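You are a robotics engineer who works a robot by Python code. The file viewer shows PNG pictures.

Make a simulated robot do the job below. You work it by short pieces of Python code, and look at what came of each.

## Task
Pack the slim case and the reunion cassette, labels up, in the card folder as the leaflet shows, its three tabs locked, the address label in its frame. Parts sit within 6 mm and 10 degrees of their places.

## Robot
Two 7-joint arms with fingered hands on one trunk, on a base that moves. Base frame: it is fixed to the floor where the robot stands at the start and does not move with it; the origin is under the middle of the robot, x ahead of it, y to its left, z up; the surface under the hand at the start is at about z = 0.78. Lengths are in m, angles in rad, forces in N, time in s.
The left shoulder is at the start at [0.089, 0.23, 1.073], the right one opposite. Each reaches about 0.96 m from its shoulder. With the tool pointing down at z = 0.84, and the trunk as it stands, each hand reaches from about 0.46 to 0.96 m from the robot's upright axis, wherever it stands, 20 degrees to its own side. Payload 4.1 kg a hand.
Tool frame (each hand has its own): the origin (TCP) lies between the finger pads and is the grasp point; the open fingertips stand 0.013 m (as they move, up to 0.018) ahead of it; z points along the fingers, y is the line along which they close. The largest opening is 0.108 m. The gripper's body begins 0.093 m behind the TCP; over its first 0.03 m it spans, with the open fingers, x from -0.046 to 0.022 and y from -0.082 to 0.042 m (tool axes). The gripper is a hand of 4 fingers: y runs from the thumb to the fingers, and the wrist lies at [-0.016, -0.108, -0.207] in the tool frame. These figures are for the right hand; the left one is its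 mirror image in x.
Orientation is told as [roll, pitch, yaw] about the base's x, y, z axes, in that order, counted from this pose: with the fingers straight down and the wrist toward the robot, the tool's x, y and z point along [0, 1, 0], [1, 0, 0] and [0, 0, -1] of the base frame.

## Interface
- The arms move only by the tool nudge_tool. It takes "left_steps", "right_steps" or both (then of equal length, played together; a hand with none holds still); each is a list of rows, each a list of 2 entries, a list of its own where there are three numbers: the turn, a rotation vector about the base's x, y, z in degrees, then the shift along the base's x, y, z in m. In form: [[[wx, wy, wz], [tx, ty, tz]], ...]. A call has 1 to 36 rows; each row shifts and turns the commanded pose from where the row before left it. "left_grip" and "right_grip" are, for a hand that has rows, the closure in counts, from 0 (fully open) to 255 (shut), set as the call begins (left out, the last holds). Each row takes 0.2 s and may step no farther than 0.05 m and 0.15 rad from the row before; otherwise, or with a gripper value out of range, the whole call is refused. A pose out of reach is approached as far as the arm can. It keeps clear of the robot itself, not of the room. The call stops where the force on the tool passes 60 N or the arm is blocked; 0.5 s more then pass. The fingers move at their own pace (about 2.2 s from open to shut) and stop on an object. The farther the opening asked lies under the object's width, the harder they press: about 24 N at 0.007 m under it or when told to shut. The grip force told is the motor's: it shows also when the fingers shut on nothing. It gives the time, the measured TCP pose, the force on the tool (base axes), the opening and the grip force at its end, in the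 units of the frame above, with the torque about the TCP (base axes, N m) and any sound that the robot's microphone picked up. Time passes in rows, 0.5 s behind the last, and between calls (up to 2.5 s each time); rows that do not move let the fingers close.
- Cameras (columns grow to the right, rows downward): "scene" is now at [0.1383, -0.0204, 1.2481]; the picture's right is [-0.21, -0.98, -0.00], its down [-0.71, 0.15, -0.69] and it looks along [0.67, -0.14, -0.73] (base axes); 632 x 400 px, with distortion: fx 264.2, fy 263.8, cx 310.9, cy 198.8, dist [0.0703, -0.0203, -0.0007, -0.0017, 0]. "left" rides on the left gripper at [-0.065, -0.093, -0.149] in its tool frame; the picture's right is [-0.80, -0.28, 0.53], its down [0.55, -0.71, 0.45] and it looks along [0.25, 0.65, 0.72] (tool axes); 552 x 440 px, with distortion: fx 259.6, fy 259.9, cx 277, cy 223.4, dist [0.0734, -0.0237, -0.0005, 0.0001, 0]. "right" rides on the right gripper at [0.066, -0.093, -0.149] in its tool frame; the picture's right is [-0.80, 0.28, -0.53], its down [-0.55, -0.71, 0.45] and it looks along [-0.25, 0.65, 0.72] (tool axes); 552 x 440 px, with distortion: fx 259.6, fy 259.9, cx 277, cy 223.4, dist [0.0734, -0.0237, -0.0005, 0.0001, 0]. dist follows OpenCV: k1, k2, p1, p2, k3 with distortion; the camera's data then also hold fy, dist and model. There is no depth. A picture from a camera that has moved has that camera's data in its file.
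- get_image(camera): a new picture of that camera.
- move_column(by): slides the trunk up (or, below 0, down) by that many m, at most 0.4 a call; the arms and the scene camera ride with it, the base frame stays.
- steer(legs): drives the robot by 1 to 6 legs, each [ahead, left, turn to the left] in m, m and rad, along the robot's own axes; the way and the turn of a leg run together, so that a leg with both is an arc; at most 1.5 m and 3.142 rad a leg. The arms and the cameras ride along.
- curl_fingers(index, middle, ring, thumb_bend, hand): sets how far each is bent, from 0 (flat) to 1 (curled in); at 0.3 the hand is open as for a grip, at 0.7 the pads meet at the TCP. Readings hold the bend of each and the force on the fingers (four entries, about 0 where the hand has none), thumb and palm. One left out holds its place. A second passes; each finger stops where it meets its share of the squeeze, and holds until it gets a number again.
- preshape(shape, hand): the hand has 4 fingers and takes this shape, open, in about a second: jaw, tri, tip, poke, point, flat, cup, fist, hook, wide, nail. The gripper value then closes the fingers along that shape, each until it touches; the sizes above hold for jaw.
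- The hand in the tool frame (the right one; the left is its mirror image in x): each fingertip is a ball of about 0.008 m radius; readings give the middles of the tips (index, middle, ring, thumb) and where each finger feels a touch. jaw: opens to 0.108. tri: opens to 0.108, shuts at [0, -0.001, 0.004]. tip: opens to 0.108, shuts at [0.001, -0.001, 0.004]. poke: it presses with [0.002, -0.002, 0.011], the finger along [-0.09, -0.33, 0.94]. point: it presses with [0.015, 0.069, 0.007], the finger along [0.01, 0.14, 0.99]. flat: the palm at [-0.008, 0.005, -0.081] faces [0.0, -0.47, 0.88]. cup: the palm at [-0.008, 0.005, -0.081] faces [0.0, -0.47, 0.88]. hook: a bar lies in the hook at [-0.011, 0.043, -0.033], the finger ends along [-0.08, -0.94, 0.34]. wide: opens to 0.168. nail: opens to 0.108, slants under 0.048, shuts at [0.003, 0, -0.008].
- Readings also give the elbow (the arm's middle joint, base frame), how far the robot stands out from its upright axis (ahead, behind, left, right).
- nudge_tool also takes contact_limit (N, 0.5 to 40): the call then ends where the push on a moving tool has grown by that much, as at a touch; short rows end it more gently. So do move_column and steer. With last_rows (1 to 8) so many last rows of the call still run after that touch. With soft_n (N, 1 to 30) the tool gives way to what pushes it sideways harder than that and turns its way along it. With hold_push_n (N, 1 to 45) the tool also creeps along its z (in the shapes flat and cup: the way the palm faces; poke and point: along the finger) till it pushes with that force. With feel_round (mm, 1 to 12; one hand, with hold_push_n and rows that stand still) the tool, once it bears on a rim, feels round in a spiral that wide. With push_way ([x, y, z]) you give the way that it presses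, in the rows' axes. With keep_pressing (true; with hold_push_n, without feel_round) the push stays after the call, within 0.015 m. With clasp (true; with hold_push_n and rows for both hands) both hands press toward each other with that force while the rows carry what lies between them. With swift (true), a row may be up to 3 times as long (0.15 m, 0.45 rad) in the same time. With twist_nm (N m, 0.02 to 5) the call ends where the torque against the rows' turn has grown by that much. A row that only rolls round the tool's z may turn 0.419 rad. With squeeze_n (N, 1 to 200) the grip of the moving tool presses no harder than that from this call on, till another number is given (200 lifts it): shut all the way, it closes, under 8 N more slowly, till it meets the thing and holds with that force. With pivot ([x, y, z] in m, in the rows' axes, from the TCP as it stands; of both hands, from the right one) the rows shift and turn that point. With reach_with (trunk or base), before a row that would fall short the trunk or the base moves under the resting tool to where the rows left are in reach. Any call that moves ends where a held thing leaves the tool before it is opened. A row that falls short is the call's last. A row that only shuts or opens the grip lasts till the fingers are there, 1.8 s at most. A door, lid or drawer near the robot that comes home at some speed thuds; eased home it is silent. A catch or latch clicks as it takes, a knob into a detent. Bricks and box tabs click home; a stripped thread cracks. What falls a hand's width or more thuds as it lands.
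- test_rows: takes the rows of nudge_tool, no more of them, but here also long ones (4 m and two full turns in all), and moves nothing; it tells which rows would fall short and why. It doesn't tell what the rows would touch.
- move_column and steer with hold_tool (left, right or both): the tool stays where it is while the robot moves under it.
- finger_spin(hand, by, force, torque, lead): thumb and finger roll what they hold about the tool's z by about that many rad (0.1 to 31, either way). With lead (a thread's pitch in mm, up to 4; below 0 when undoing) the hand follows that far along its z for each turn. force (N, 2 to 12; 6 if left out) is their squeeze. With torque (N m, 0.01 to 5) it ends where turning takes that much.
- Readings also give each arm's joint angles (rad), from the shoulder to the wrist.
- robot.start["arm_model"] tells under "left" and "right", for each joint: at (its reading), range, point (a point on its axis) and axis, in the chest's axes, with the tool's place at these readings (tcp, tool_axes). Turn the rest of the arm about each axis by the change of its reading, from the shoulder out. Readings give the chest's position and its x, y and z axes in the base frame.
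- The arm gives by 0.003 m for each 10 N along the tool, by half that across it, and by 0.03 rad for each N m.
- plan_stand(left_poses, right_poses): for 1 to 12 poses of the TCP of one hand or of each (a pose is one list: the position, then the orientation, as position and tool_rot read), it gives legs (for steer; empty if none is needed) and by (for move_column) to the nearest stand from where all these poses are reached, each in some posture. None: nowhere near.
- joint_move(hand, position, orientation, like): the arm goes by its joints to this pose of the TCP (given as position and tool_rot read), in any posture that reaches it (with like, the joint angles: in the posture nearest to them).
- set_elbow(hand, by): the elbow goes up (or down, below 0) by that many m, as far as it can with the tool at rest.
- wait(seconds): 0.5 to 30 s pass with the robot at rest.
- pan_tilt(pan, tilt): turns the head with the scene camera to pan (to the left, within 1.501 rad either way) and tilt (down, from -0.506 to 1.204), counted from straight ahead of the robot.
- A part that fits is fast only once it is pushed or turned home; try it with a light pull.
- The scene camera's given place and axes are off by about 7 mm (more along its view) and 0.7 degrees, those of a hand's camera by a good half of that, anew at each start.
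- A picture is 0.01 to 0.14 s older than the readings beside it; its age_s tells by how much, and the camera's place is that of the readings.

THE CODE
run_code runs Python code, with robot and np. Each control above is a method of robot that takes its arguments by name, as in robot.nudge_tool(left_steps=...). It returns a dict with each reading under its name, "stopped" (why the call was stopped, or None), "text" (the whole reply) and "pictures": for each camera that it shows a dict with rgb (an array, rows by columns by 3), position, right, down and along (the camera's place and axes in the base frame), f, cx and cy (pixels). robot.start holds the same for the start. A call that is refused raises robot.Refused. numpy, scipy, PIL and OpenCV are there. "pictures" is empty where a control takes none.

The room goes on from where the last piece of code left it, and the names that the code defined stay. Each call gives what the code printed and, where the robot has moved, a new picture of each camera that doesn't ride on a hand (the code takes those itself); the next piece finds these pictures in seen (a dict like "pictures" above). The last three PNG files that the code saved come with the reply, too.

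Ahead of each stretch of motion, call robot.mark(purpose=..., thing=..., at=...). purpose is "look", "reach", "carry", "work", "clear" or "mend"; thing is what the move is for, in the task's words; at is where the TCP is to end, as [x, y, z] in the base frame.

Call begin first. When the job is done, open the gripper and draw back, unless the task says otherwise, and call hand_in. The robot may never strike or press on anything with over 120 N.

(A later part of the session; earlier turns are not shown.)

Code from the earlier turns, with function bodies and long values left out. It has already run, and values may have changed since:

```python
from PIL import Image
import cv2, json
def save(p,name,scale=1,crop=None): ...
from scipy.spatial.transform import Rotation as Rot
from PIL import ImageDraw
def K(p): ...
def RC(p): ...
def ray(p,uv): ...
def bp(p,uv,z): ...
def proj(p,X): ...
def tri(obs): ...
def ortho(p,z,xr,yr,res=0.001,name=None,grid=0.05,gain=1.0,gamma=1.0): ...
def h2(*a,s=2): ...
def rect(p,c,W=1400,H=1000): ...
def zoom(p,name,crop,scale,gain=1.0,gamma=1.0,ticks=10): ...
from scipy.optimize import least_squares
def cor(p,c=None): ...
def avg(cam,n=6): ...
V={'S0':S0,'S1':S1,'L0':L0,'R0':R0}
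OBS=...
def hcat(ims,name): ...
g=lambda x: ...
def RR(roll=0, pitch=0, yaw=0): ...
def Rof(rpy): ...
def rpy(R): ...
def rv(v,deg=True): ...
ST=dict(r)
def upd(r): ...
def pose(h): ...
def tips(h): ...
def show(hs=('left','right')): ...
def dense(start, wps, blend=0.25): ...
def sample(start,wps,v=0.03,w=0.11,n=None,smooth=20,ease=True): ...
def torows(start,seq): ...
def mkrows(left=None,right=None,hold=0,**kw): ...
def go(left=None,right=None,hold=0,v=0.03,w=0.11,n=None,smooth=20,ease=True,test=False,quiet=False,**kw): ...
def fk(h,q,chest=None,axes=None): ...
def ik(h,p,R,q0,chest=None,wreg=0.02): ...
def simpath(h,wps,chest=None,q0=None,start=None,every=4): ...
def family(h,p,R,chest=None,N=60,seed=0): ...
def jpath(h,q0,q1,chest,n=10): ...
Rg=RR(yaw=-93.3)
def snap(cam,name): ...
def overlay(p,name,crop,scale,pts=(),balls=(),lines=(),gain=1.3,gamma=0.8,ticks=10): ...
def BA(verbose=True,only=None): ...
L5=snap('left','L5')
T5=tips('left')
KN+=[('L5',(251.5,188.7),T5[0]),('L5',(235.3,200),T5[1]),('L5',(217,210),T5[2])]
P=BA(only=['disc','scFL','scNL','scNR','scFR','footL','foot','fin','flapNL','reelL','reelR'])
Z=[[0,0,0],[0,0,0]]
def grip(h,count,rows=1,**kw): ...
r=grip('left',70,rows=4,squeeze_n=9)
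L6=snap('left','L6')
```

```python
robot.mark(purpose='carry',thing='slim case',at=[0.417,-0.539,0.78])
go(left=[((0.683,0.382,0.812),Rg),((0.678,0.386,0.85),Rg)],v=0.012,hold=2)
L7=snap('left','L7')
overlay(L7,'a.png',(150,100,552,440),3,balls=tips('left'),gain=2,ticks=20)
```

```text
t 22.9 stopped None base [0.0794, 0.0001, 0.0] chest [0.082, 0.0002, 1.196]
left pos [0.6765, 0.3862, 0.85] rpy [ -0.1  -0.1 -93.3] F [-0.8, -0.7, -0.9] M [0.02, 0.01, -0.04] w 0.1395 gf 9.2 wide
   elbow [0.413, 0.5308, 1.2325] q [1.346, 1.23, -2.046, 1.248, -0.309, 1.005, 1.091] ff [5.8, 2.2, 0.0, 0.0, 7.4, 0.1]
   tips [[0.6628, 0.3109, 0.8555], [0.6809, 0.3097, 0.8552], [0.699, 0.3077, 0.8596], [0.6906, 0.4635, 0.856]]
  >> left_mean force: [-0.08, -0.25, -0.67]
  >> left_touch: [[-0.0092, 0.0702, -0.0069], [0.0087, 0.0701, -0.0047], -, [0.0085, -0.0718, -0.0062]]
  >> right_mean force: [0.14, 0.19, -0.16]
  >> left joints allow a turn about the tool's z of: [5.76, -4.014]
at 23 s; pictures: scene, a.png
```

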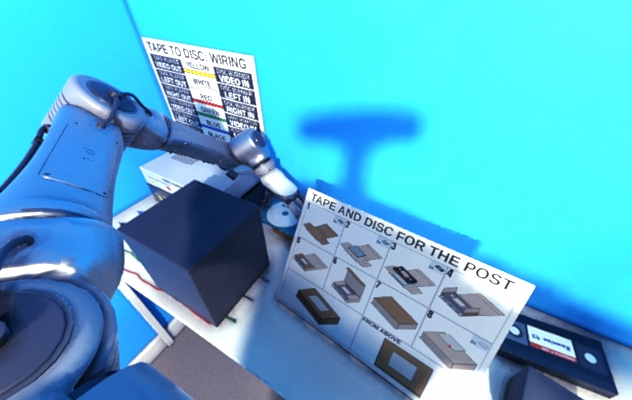

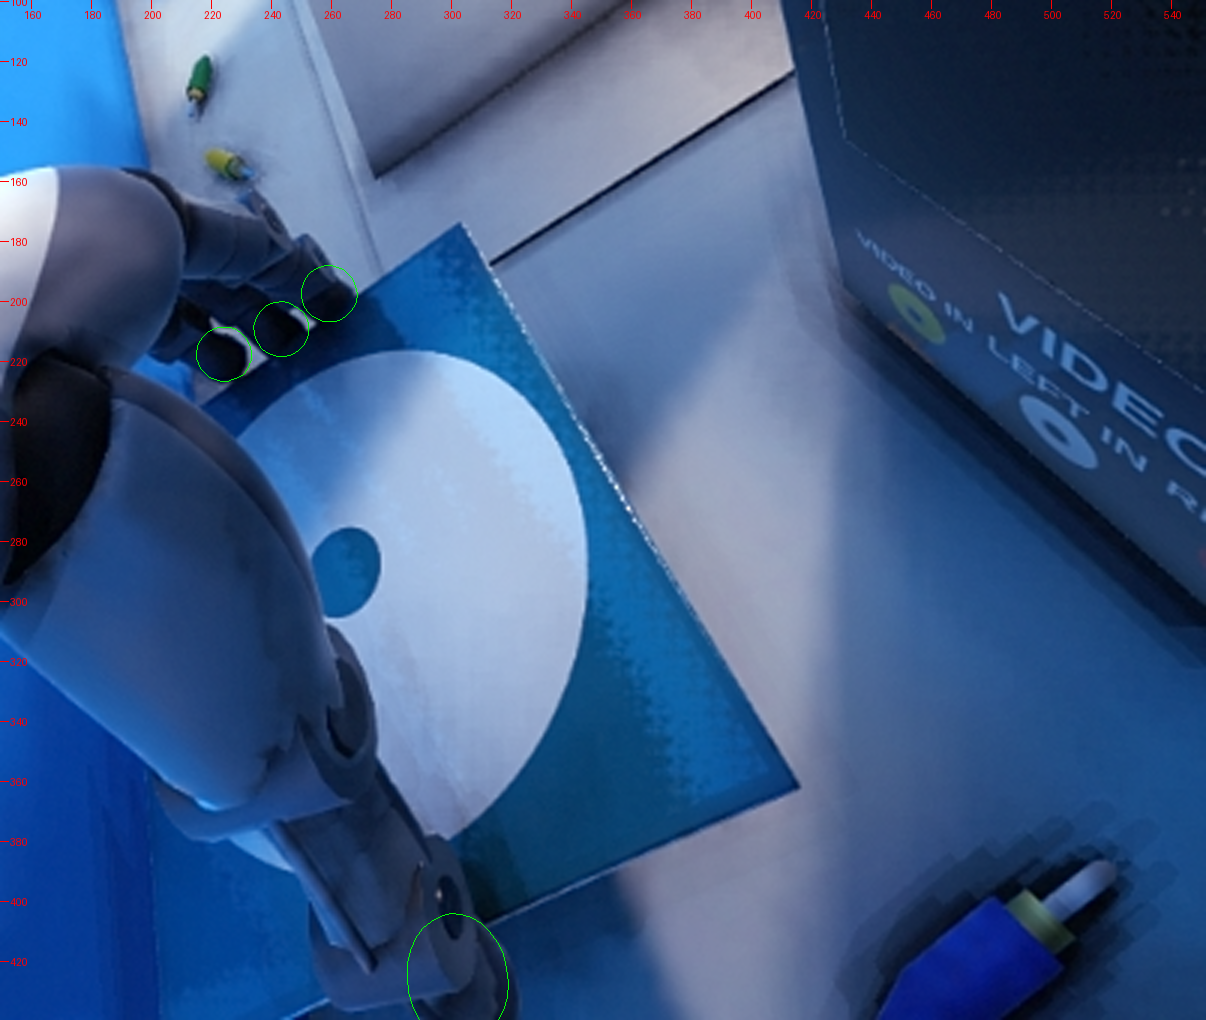

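```python
go(left=[((0.675,0.395,1.07),Rg),((0.62,0.36,1.13),RR(yaw=-100))],v=0.03,hold=0)
robot.mark(purpose='look',thing='floor beside the card folder',at=list(ST['left_position']))
upd(robot.pan_tilt(pan=-1.3,tilt=0.85))
S5=snap('scene','S5'); save(S5,'a.png',2)
```

```text
t 26.0 stopped None base [0.0794, 0.0001, 0.0] chest [0.0812, -0.0001, 1.1919]
left pos [0.6233, 0.3591, 1.1273] rpy [  0.1  -0.1 -99.7] F [0.3, -0.2, -0.5] M [0.0, 0.01, -0.04] w 0.1222 gf 8.9 wide
   elbow [0.3292, 0.5477, 1.3589] q [1.897, 1.496, -2.053, 1.487, -0.476, 1.372, 1.443] ff [0.0, 0.0, 0.0, 0.1, 0.0, 0.1]
   tips [[0.6023, 0.2882, 1.1312], [0.6205, 0.284, 1.132], [0.6369, 0.2786, 1.137], [0.6447, 0.4297, 1.1304]]
  >> left joints allow a turn about the tool's z of: [4.887, -1.222]
at 28 s; pictures: scene, a.png
```

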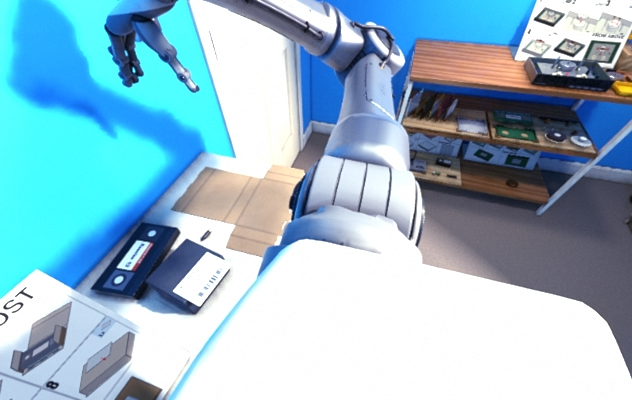

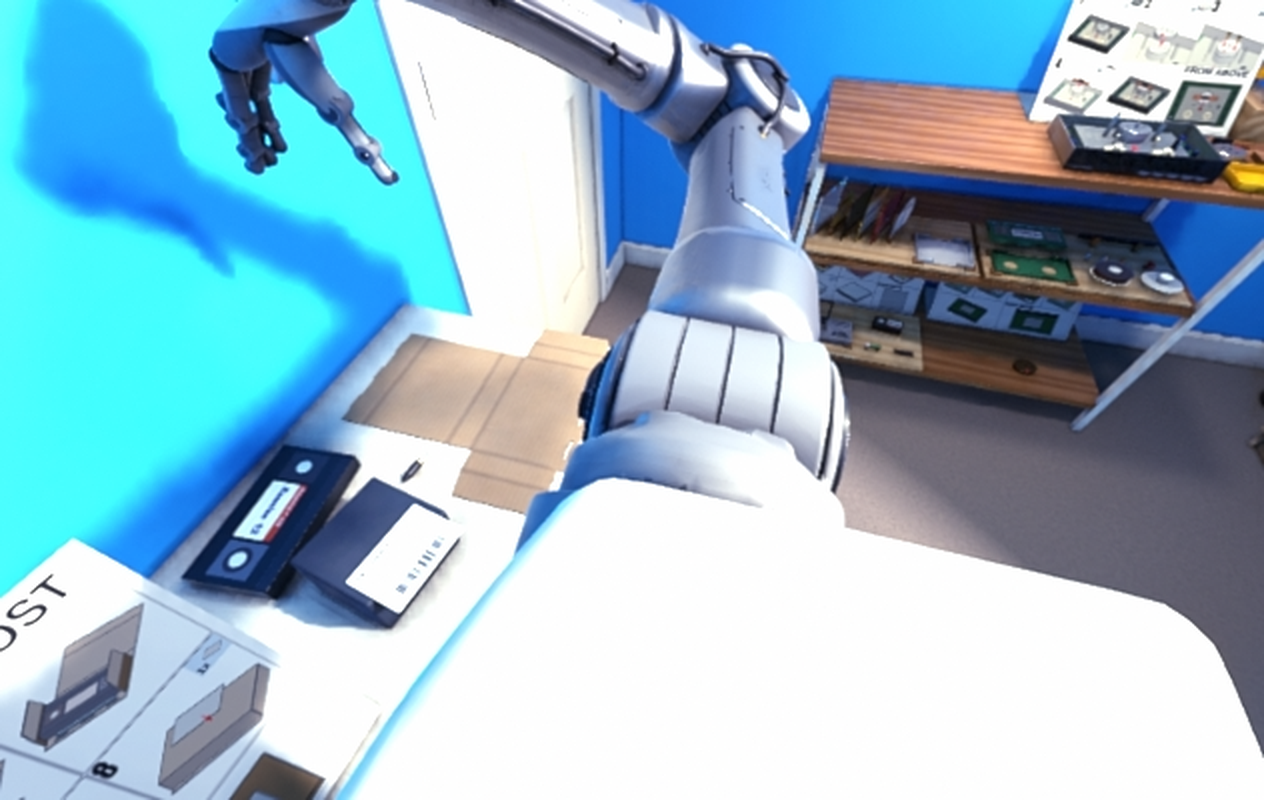

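```python
print(r['text'][-600:]); 
L8=snap('left','L8'); zoom(L8,'a.png',(0,0,552,440),2,gain=1.5,gamma=0.8,ticks=50); show('left')
```

```text
, 0.0, 0.0, 0.0, 0.1, 0.1]
right_fingertips: [[0.0088, 0.0615, 0.0046], [-0.0097, 0.0616, 0.005], [-0.0267, 0.0619, -0.0005], [-0.0072, -0.0603, 0.0018]]
right_joint angles: [0.04, 1.477, 0.567, 2.304, 1.478, -1.593, 0.689]
right_elbow: [0.1787, -0.6206, 1.179]
left joints allow a turn about the tool's z of: [6.283, -3.665]
trunk travel left (down, up): [-0.7, 0.24]
robot x, y, heading: [0.0793, 0.0001, 0.0]
stands out: [0.679, 0.289, 0.606, 0.697]
chest position: [0.0816, -0.0002, 1.196]
chest axes: [[1.0, 0.0, -0.003], [0.0, 1.0, 0.0005], [0.003, -0.0005, 1.0]]
head pan, tilt: [0.501, 0.698]
t 28.2 stopped None base [0.0794, 0.0001, 0.0] chest [0.0811, -0.0002, 1.1919]
left pos [0.6236, 0.3586, 1.1271] rpy [ -0.1  -0.1 -99.7] F [0.5, -0.2, -0.1] M [0.04, 0.02, 0.01] w 0.1222 gf 0.1 wide
   elbow [0.3292, 0.5477, 1.3589] q [1.897, 1.496, -2.053, 1.487, -0.475, 1.372, 1.445] ff [0.0, 0.0, 0.0, 0.0, 0.0, 0.0]
   tips [[0.6043, 0.2912, 1.1268], [0.6216, 0.2888, 1.1265], [0.6389, 0.2863, 1.1309], [0.6422, 0.4248, 1.129]]
  >> heard: thud, thud
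at 28 s; pictures: a.png
```

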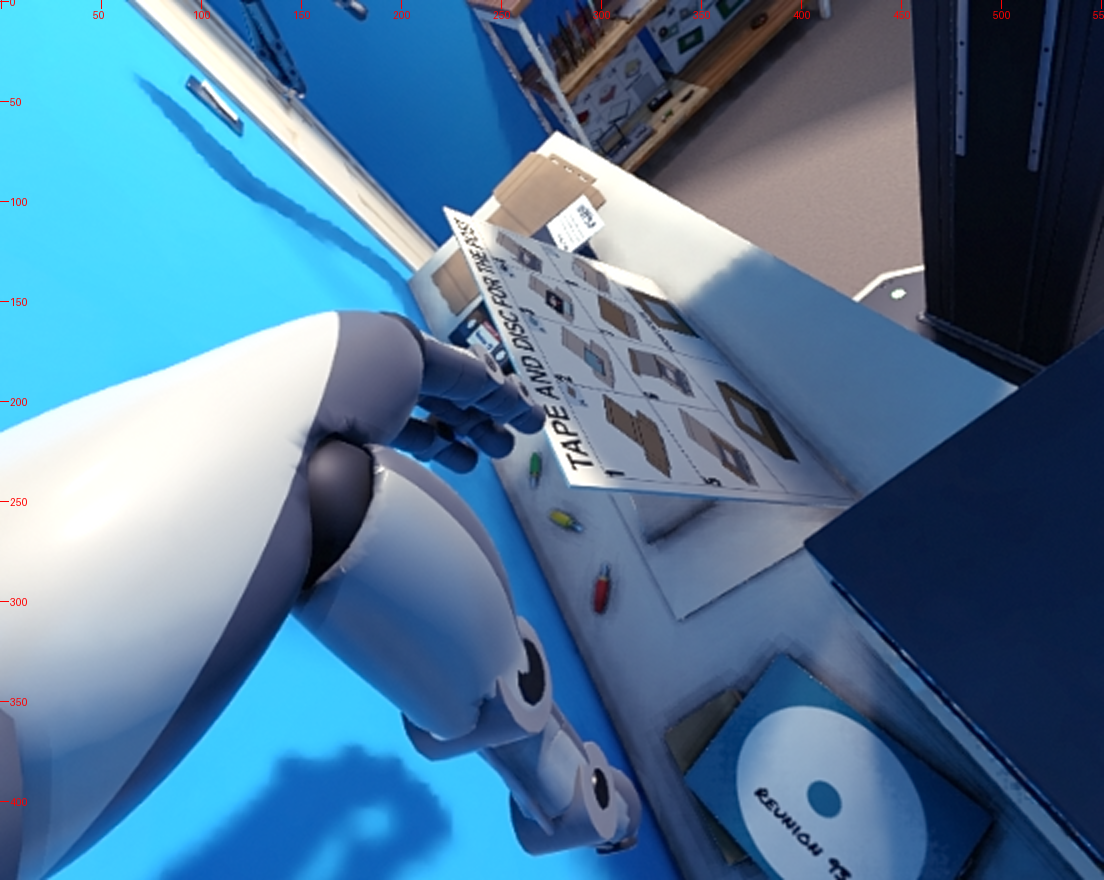

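```python
robot.mark(purpose='mend',thing='slim case',at=[0.66,0.42,0.80])
upd(robot.pan_tilt(pan=0.6,tilt=0.8))
S6=snap('scene','S6'); zoom(S6,'a.png',(240,130,380,250),8); zoom(L8,'b.png',(310,290,530,440),5.5,gain=2.2,gamma=0.8)
```

```text
at 31 s; pictures: scene, a.png, b.png
```

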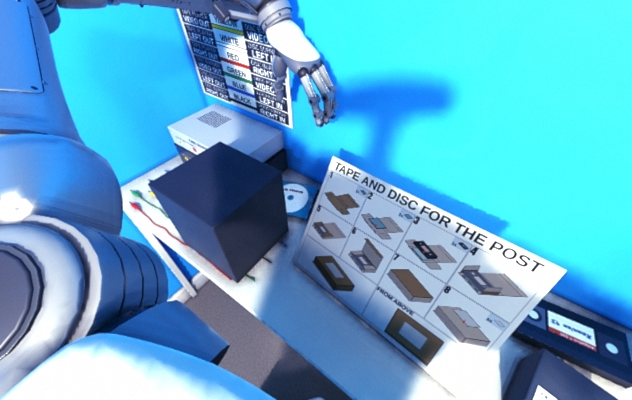

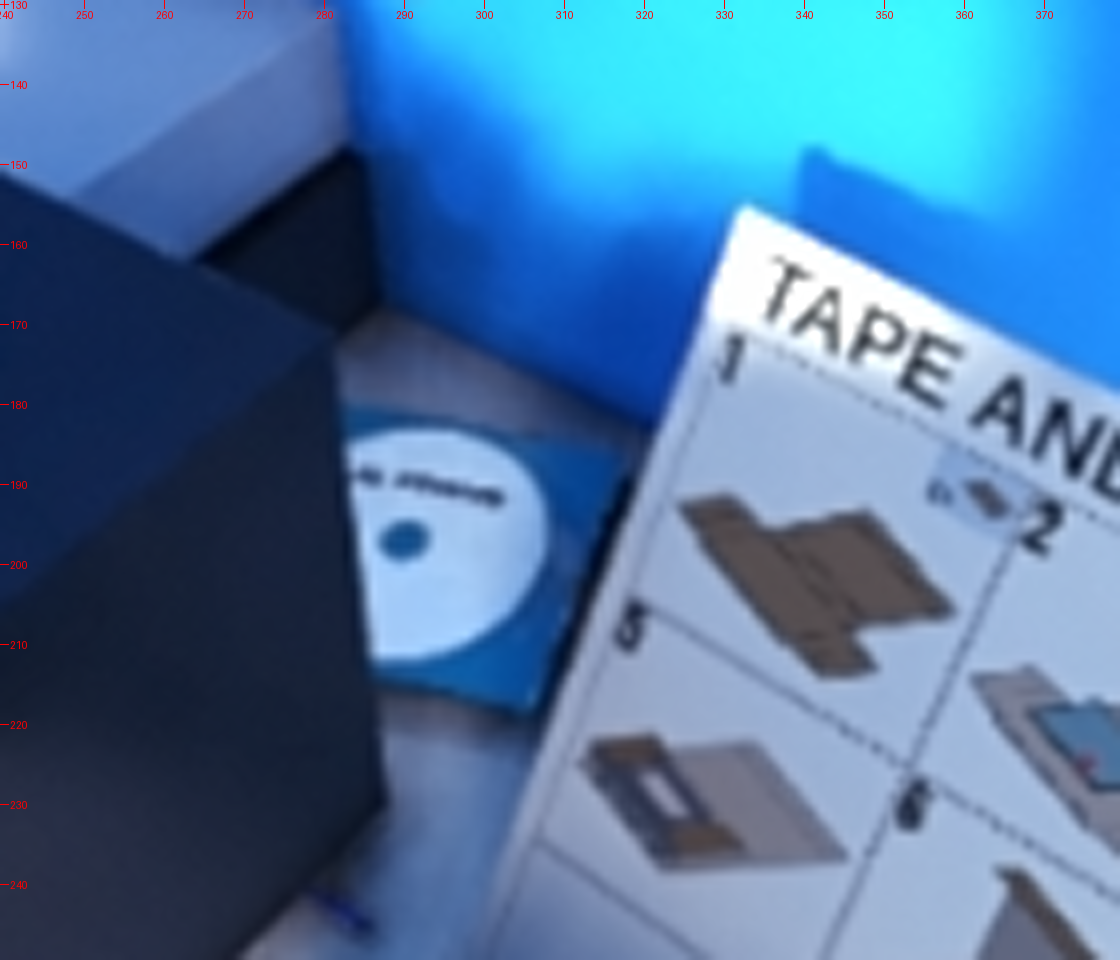

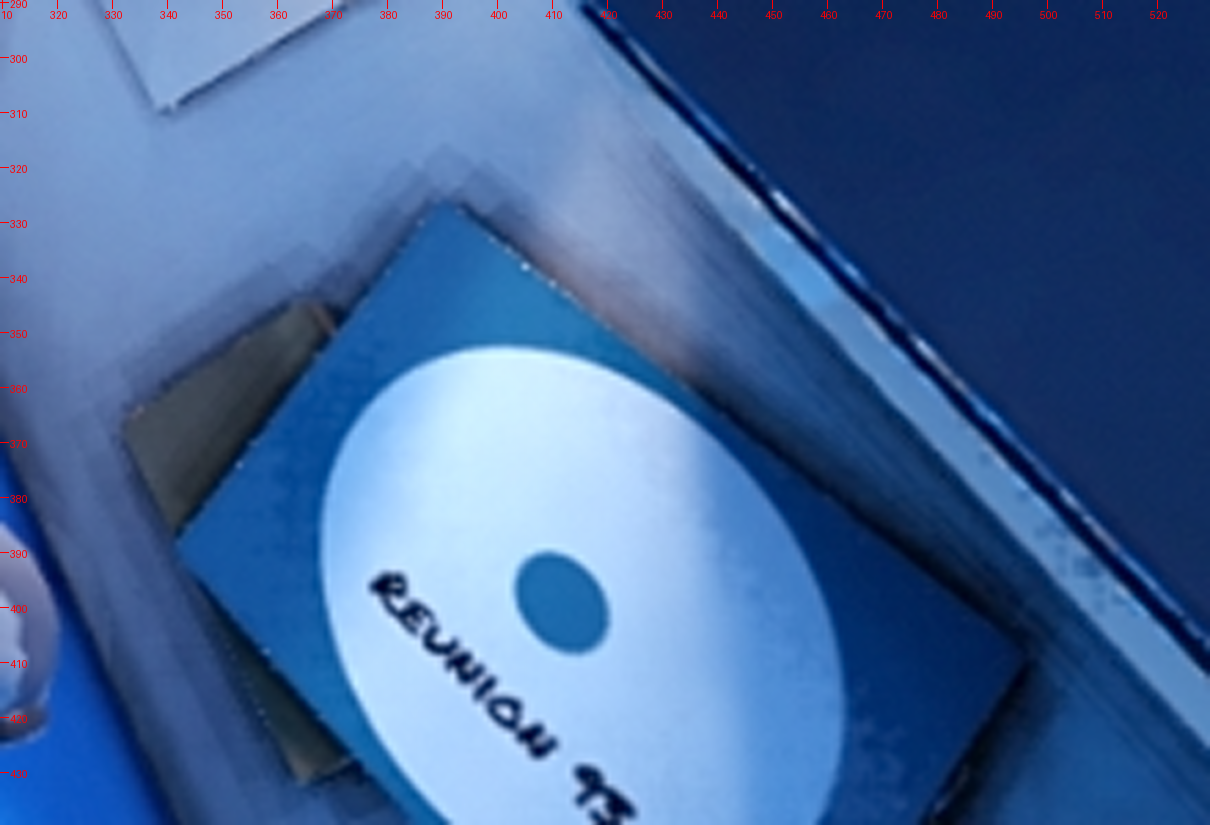

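```python
SC={'FL':(0.062,0.0708,0),'NL':(-0.062,0.0708,0),'NR':(-0.062,-0.0708,0),'FR':(0.062,-0.0708,0),'hub':(0,0.0022,0)}
def fitpose(model,obs,x0,prior=None):
    def f(x):
        R=Rot.from_rotvec(x[3:]).as_matrix()
        r=[proj(V[v],x[:3]+R@np.array(model[k]))[0]-uv for v,k,uv in obs]
        if prior: r.append(np.atleast_1d(prior(x)))
        return np.concatenate(r)
    s=least_squares(f,np.array(x0,float),x_scale=0.01); R=Rot.from_rotvec(s.x[3:]).as_matrix()
    print('pos',np.round(s.x[:3],4),'rpy',np.round(Rot.from_matrix(R).as_euler('xyz',degrees=True),2),'res',np.round(s.fun,1))
    return s.x[:3],R
c,Rc=fitpose(SC,[('L8','FR',(341.7,389)),('L8','NR',(391,326)),('L8','NL',(496,407)),('L8','hub',(411.5,399)),('S6','FR',(318,185.7)),('S6','NR',(305.5,218)),('S6','hub',(290,196.8))],[0.65,0.42,0.8,0,0,0.3])
for k in SC: print(k,np.round(c+Rc@SC[k],4))
print('rest',bp(L8,[(331.5,368),(364.5,344),(365,432)],0.80))
print('floor shelf',bp(S5,[(539,215),(313,133),(313,122)],0.0))
```

```text
pos [0.6453 0.4217 0.8037] rpy [ -3.11 -10.69  15.74] res [-0.6  0.1 -1.  -0.2  0.4  0.5  0.5 -0.3 -0.3  0.3  0.2  0.5  0.   0.5]
FL [0.6855 0.5065 0.8115]
NL [0.5682 0.4735 0.7885]
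NR [0.6052 0.337  0.796 ]
FR [0.7225 0.37   0.819 ]
hub [0.6447 0.4239 0.8036]
rest [[0.72568592 0.33507266 0.8       ]
 [0.65614527 0.33674546 0.8       ]
 [0.7283728  0.42341826 0.8       ]]
floor shelf [[-0.98005553 -1.48268936  0.        ]
 [ 0.65028773 -1.99744265  0.        ]
 [ 0.69350078 -2.16272976  0.        ]]
at 31 s; pictures: none, as the robot has not moved
```

```python
def planeview(p,o,eu,ev,ur,vr,res,gain=1.0,gamma=1.0,grid=0.02):
    us=np.arange(ur[0],ur[1],res); vs=np.arange(vr[1],vr[0],-res); U,W=np.meshgrid(us,vs)
    X=np.array(o)+U.reshape(-1,1)*np.array(eu)+W.reshape(-1,1)*np.array(ev)
    uv=proj(p,X).astype(np.float32)
    im=cv2.remap(p['rgb'].astype(np.float32),uv[:,0].reshape(U.shape),uv[:,1].reshape(U.shape),cv2.INTER_CUBIC)
    I=Image.fromarray((255*np.clip(im*gain/255,0,1)**gamma).astype(np.uint8)); d=ImageDraw.Draw(I)
    for u in np.arange(np.ceil(ur[0]/grid)*grid,ur[1],grid):
        x=(u-ur[0])/res; d.text((x-12,2),'%.3f'%u,fill=(255,0,0))
        for v in np.arange(np.ceil(vr[0]/grid)*grid,vr[1],grid):
            y=(vr[1]-v)/res; d.line([(x-3,y),(x+3,y)],fill=(255,0,0)); d.line([(x,y-3),(x,y+3)],fill=(255,0,0)); d.text((2,y-5),'%.3f'%v,fill=(255,0,0))
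    return I
pR,RRt=pose('right')
a=planeview(V['S5'],pR+0.005*RRt[:,0],RRt[:,1],-RRt[:,2],(-0.12,0.12),(-0.03,0.16),0.0003)
pl,Rl=np.array([0.6871,0.3813,0.8738]),RR(yaw=-93.3)
b=planeview(V['L4'],pl+0.002*Rl[:,0],Rl[:,1],-Rl[:,2],(-0.12,0.12),(-0.03,0.16),0.0003,gain=2,gamma=0.8)
hcat([a,b],'a.png')
pl,Rl=pose('left')
a=planeview(V['L8'],pl+0.002*Rl[:,0],Rl[:,1],-Rl[:,2],(-0.12,0.12),(-0.03,0.16),0.0003,gain=2,gamma=0.8)
b=planeview(V['R1'],np.array([0.4663,-0.4702,1.1635])-0.002*RRt[:,0],RRt[:,1],-RRt[:,2],(-0.12,0.12),(-0.03,0.16),0.0003,gain=2,gamma=0.8)
hcat([a,b],'b.png')
print(ST['left_bend'],ST['left_fingertips'])
```

```text
[0.27, 0.27, 0.26, 0.13] [[-0.0077, 0.0697, 0.0004], [0.0098, 0.0691, 0.0007], [0.0273, 0.0687, -0.0037], [0.0072, -0.0684, -0.002]]
at 31 s; pictures: a.png, b.png
```

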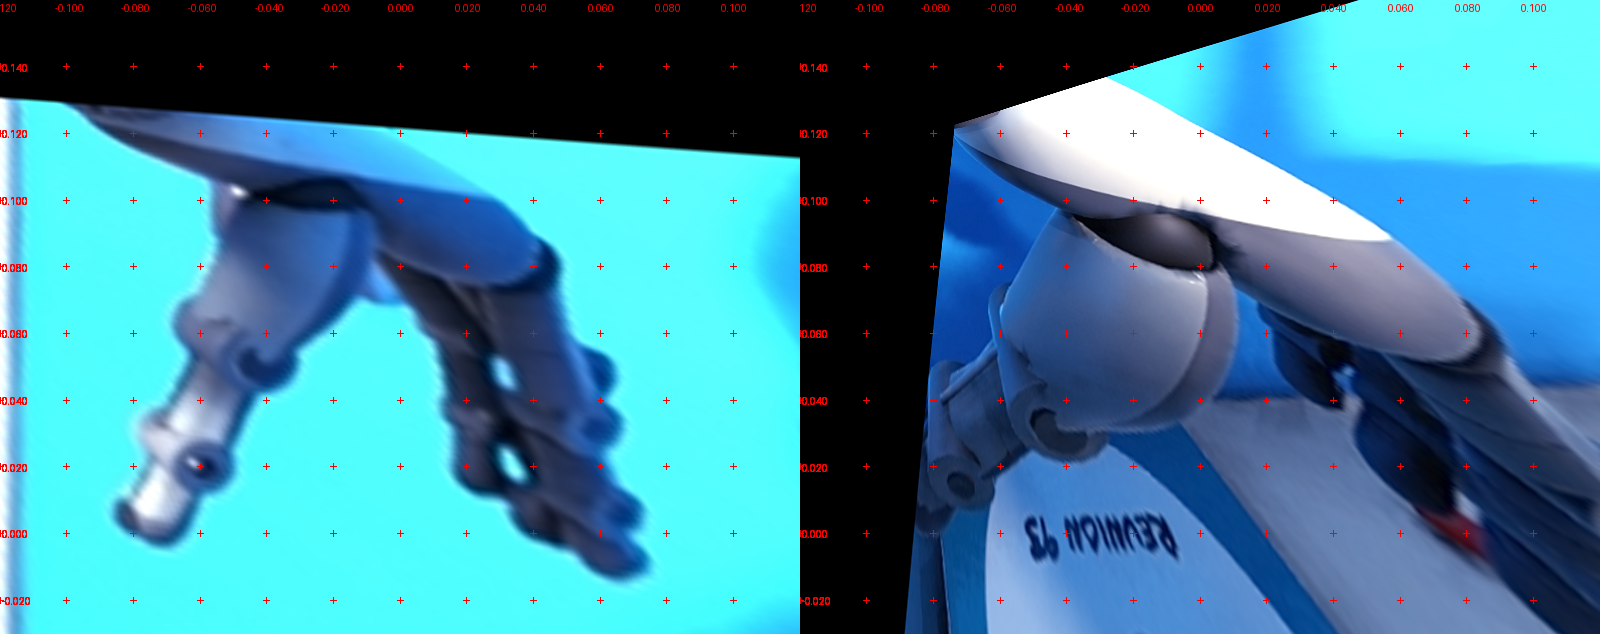

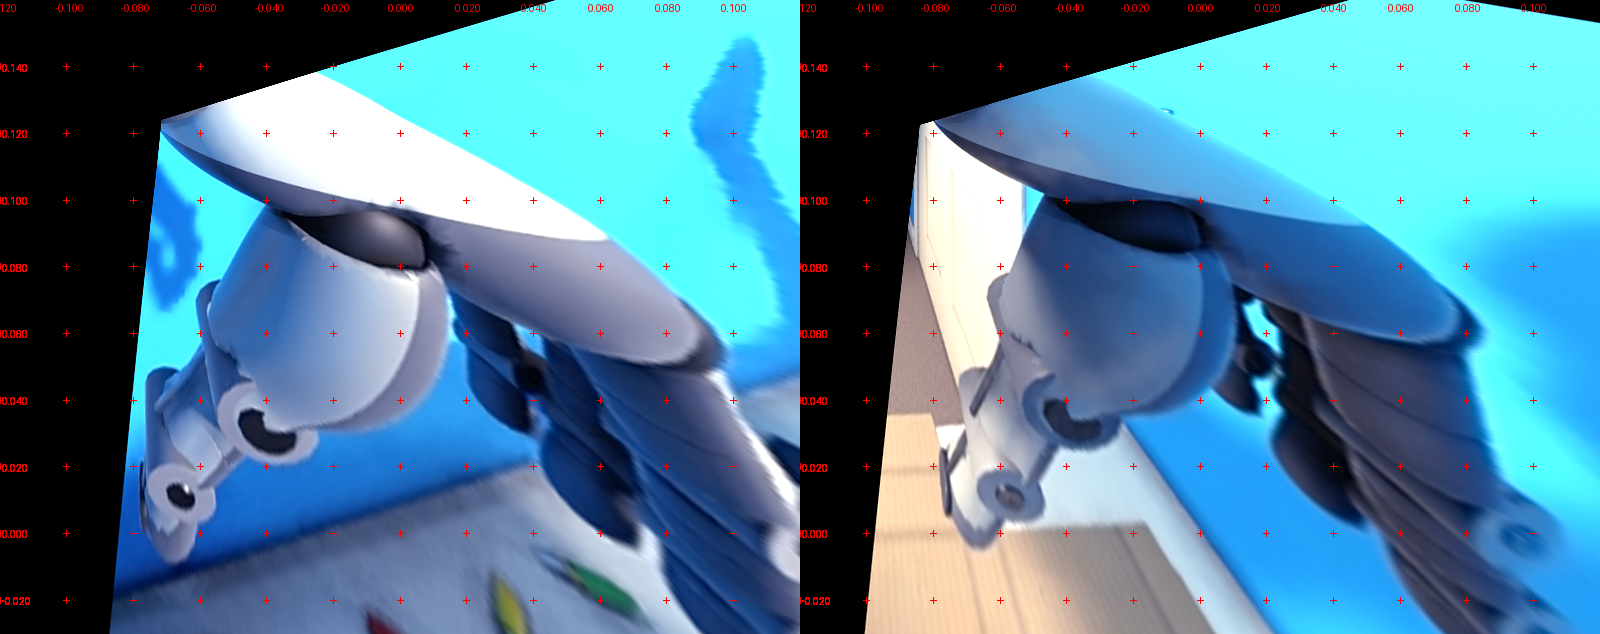

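```python
robot.mark(purpose='mend',thing='slim case',at=[0.70,0.357,0.82])
Rd=RR(yaw=-80)
go(left=[((0.675,0.405,1.08),RR(yaw=-85)),((0.676,0.40,0.875),Rd)],left_grip=205,v=0.028,hold=1)
print(ST['left_fingertips'])
L9=snap('left','L9'); S7=snap('scene','S7')
overlay(L9,'a.png',(150,100,552,440),3,balls=tips('left'),lines=[[c+Rc@SC[k] for k in('FL','NL','NR','FR','FL')]],gain=2,ticks=20)
zoom(S7,'b.png',(180,60,380,250),5,ticks=20)
```

```text
t 34.1 stopped None base [0.0793, 0.0001, 0.0] chest [0.0816, -0.0006, 1.1932]
left pos [0.676, 0.3997, 0.8753] rpy [  0.4   0.3 -80.5] F [-0.3, 1.0, 0.1] M [-0.03, 0.02, -0.03] w 0.0329 gf 0.0 wide
   elbow [0.3829, 0.5514, 1.2542] q [1.405, 1.339, -2.073, 1.372, -0.286, 0.862, 1.251] ff [0.0, 0.0, 0.1, 0.1, 0.0, 0.0]
   tips [[0.6723, 0.3744, 0.8709], [0.6901, 0.3775, 0.8701], [0.7075, 0.3794, 0.8755], [0.6736, 0.4238, 0.8722]]
  >> left joints allow a turn about the tool's z of: [5.061, -3.84]
[[-0.0079, 0.0244, 0.0042], [0.0102, 0.0243, 0.0051], [0.0277, 0.0252, -0.0002], [0.0016, -0.0241, 0.0033]]
at 34 s; pictures: scene, a.png, b.png
```

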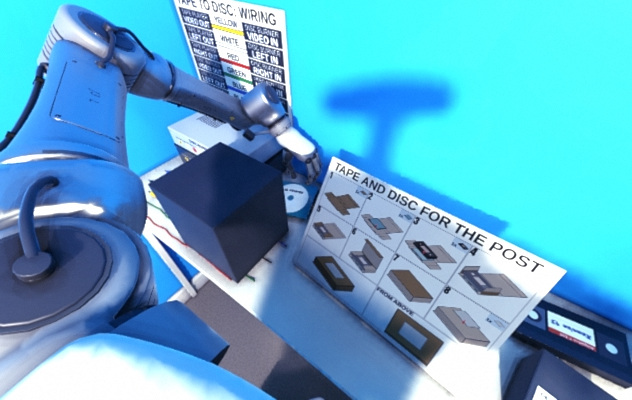

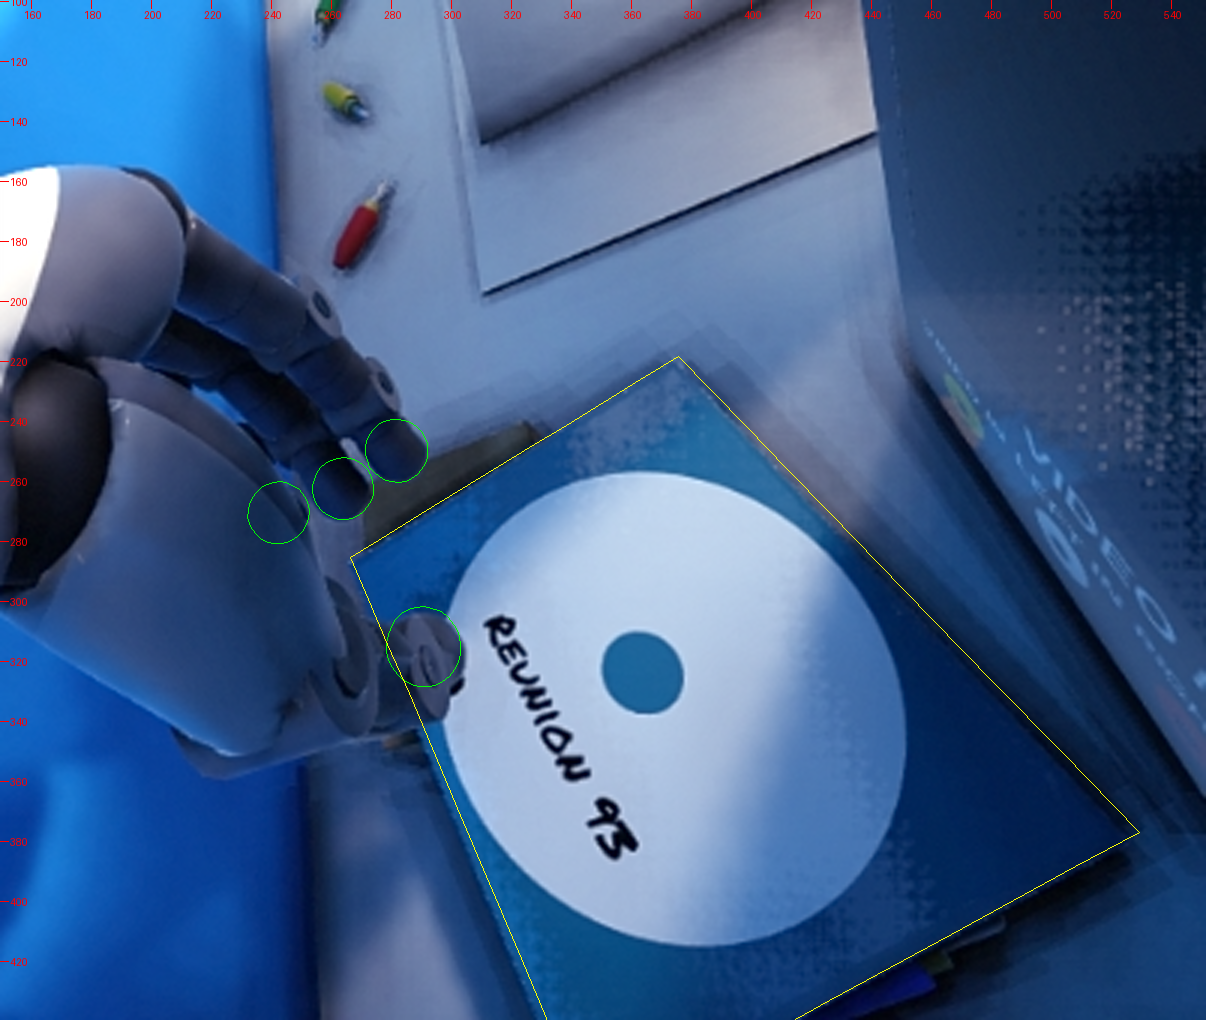

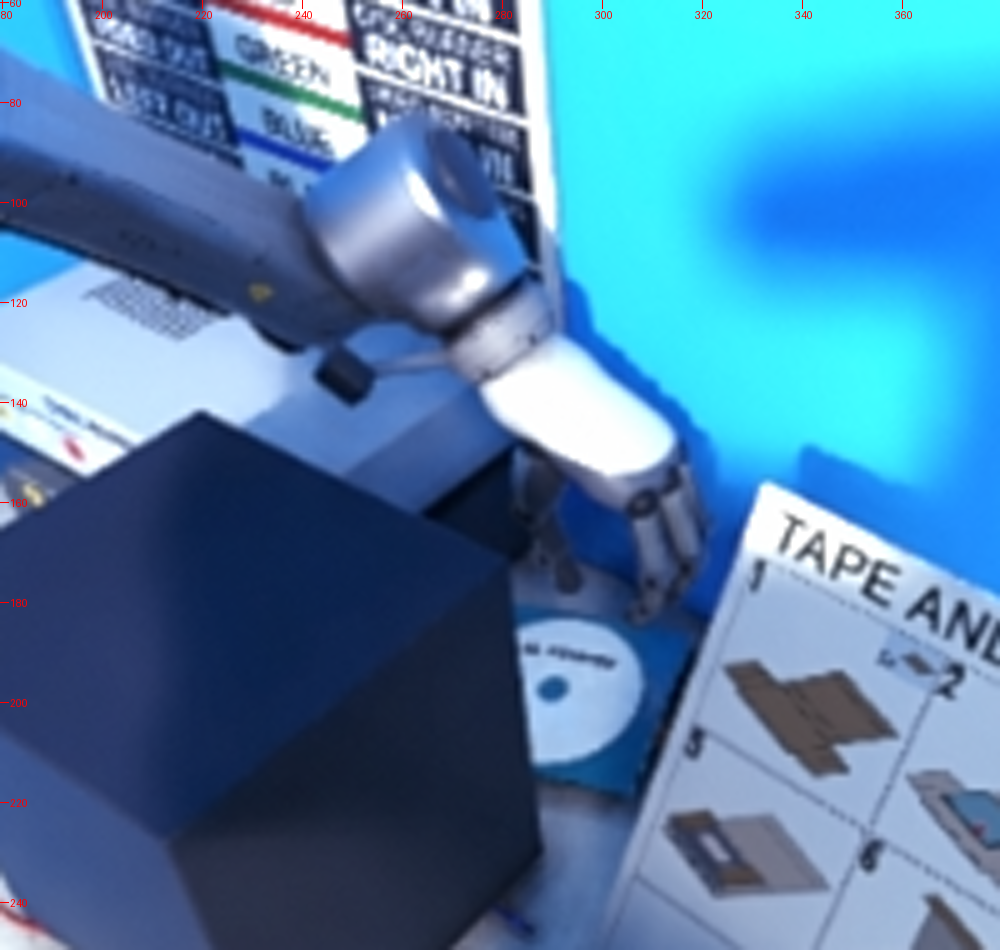

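```python
go(left=[((0.676,0.40,0.835),Rd)],v=0.02,quiet=True)
go(left=[((0.676,0.40,0.813),Rd)],v=0.003,contact_limit=3,ease=False)
L10=snap('left','L10')
overlay(L10,'a.png',(150,100,552,440),3,balls=tips('left'),gain=2,ticks=20)
```

```text
t 37.6 stopped stopped in row 8 (left hand): the force on the tool changed by as much as was asked; the commanded pose now lies on the row's line, as far along as the tool got base [0.0794, 0.0001, 0.0] chest [0.0817, -0.0006, 1.1931]
left pos [0.6756, 0.4009, 0.8179] rpy [ -0.5   0.1 -79.8] F [0.3, 0.2, -0.2] M [0.0, 0.0, -0.01] w 0.0327 gf 0.0 wide
   elbow [0.3947, 0.5451, 1.2175] q [1.279, 1.265, -2.04, 1.299, -0.234, 0.829, 1.18] ff [0.1, 0.2, 0.0, 0.0, 0.2, 0.0]
   tips [[0.6721, 0.3755, 0.8137], [0.6899, 0.3788, 0.8127], [0.7073, 0.381, 0.8178], [0.6729, 0.4249, 0.8146]]
  >> left joints allow a turn about the tool's z of: [6.283, -3.316]
  >> stopped in row 8 (left hand): the force on the tool changed by as much as was asked; the commanded pose now lies on the row's line, as far along as the tool got
at 38 s; pictures: scene, a.png
```

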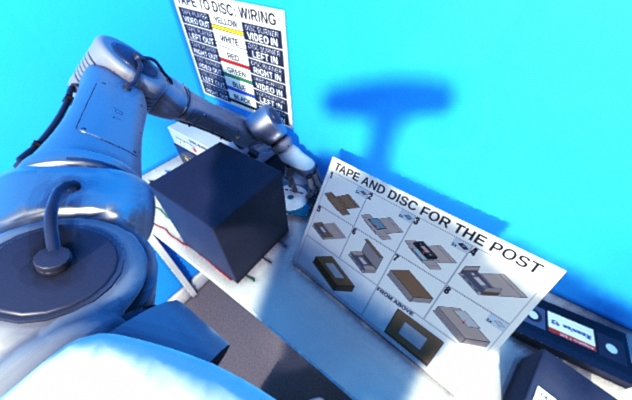

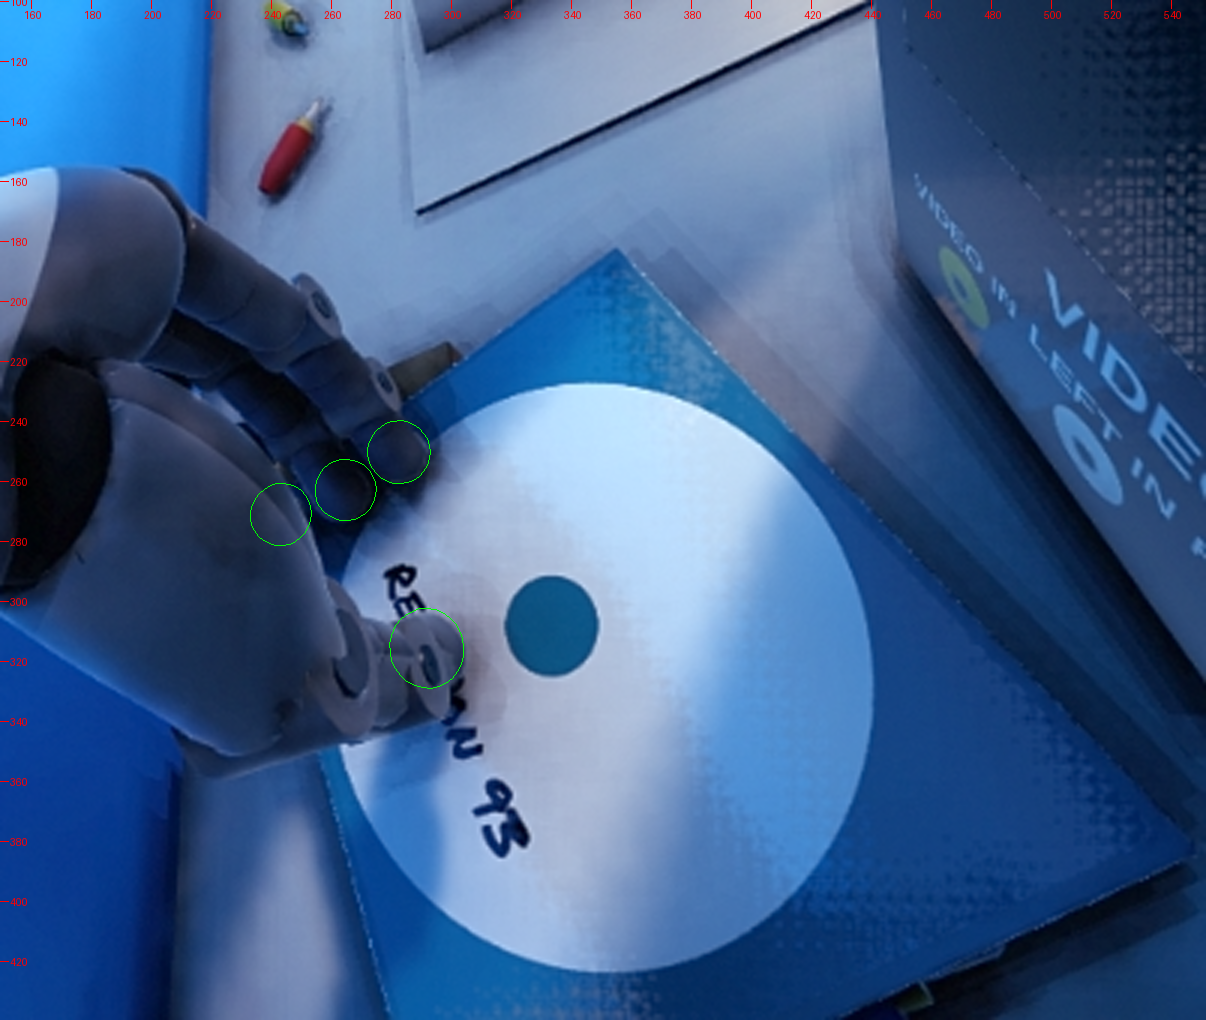

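```python
p,_=pose('left')
go(left=[((p[0],p[1],p[2]-0.001),Rd)],n=2,hold=2,hold_push_n=3)
p,_=pose('left')
go(left=[((0.701,0.357,p[2]),RR(yaw=-91))],v=0.006,hold_push_n=3,hold=1)
L11=snap('left','L11')
overlay(L11,'a.png',(150,100,552,440),3,balls=tips('left'),gain=2,ticks=20)
```

```text
t 38.6 stopped None base [0.0794, 0.0001, 0.0] chest [0.0812, -0.0009, 1.1932]
left pos [0.6765, 0.4, 0.8179] rpy [  0.5   0.1 -79.8] F [-0.5, 0.8, 4.0] M [0.05, 0.04, -0.02] w 0.0327 gf 0.1 wide
   elbow [0.3944, 0.5449, 1.2161] q [1.274, 1.271, -2.032, 1.309, -0.236, 0.81, 1.169] ff [1.4, 0.0, 0.0, 0.1, 3.1, 0.0]
   tips [[0.6714, 0.3749, 0.8145], [0.6909, 0.3779, 0.8129], [0.7082, 0.3801, 0.8183], [0.6738, 0.424, 0.8146]]
  >> left_mean force: [0.11, -0.04, 4.36]
  >> left_touch: [[-0.0147, 0.0237, 0.013], -, -, [-0.0019, -0.0284, 0.0131]]
  >> right_mean force: [0.0, -0.29, -0.01]
  >> left joints allow a turn about the tool's z of: [6.283, -3.316]
t 41.2 stopped None base [0.0794, 0.0001, 0.0] chest [0.0815, -0.001, 1.1932]
left pos [0.7022, 0.3586, 0.8175] rpy [  0.1   0.1 -91.1] F [-0.3, 0.4, 3.3] M [0.06, 0.02, -0.03] w 0.0319 gf 0.2 wide
   elbow [0.4366, 0.514, 1.2065] q [1.311, 1.133, -2.035, 1.183, -0.274, 0.944, 1.119] ff [0.1, 0.1, 0.0, 0.1, 3.3, 0.0]
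   tips [[0.6923, 0.335, 0.8141], [0.7119, 0.3341, 0.8124], [0.7294, 0.3329, 0.8177], [0.7043, 0.3827, 0.8143]]
  >> left_touch: [-, -, -, [-0.0022, -0.0279, 0.013]]
  >> left joints allow a turn about the tool's z of: [6.283, -4.189]
at 41 s; pictures: scene, a.png
```

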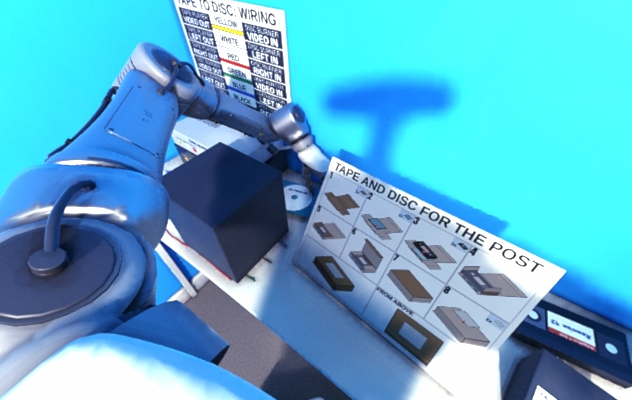

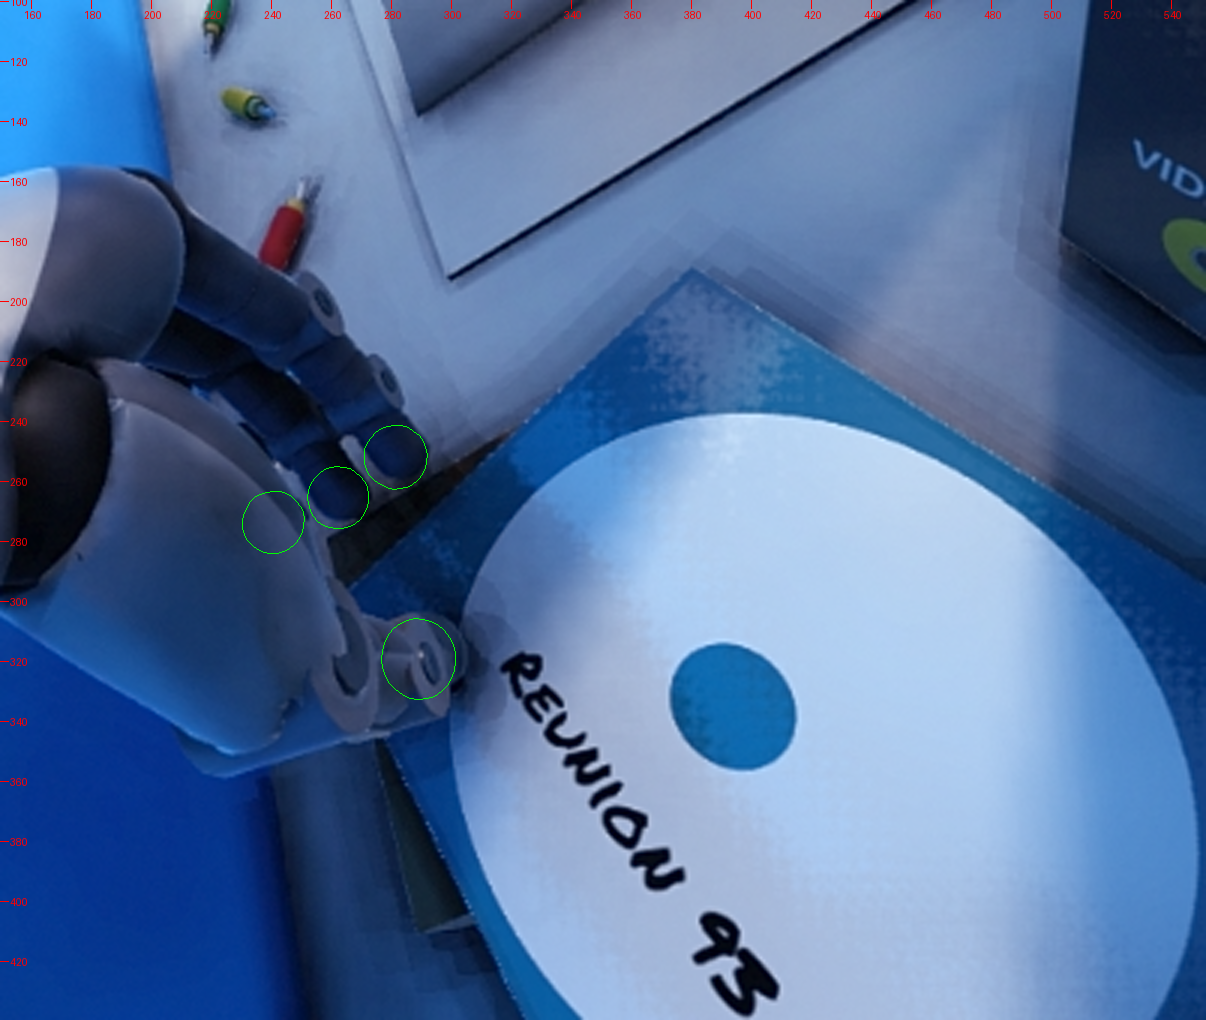

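```python
p,_=pose('left')
go(left=[((0.70,0.36,0.83),RR(yaw=-91)),((0.675,0.428,0.85),RR(yaw=-81))],v=0.018,quiet=True)
upd(robot.preshape(shape='jaw',hand='left')); show('left')
L12=snap('left','L12')
overlay(L12,'a.png',(150,100,552,440),3,balls=tips('left'),lines=[[c+Rc@SC[k] for k in('FL','NL','NR','FR','FL')]],gain=2,ticks=20)
```

```text
t 43.8 stopped None base [0.0793, 0.0001, 0.0] chest [0.0817, -0.0006, 1.1932]
left pos [0.6745, 0.4271, 0.8489] rpy [ -0.3   0.1 -81.2] F [-0.5, -0.2, -0.3] M [0.02, 0.02, 0.0] w 0.1034 gf 0.0 jaw
   elbow [0.3829, 0.5528, 1.233] q [1.309, 1.314, -2.028, 1.267, -0.269, 0.925, 1.176] ff [0.0, 0.0, 0.1, 0.0, 0.0, 0.0]
   tips [[0.6756, 0.3666, 0.8452], [0.6936, 0.37, 0.843], [0.7105, 0.3769, 0.8475], [0.6727, 0.4886, 0.8474]]
at 44 s; pictures: scene, a.png
```

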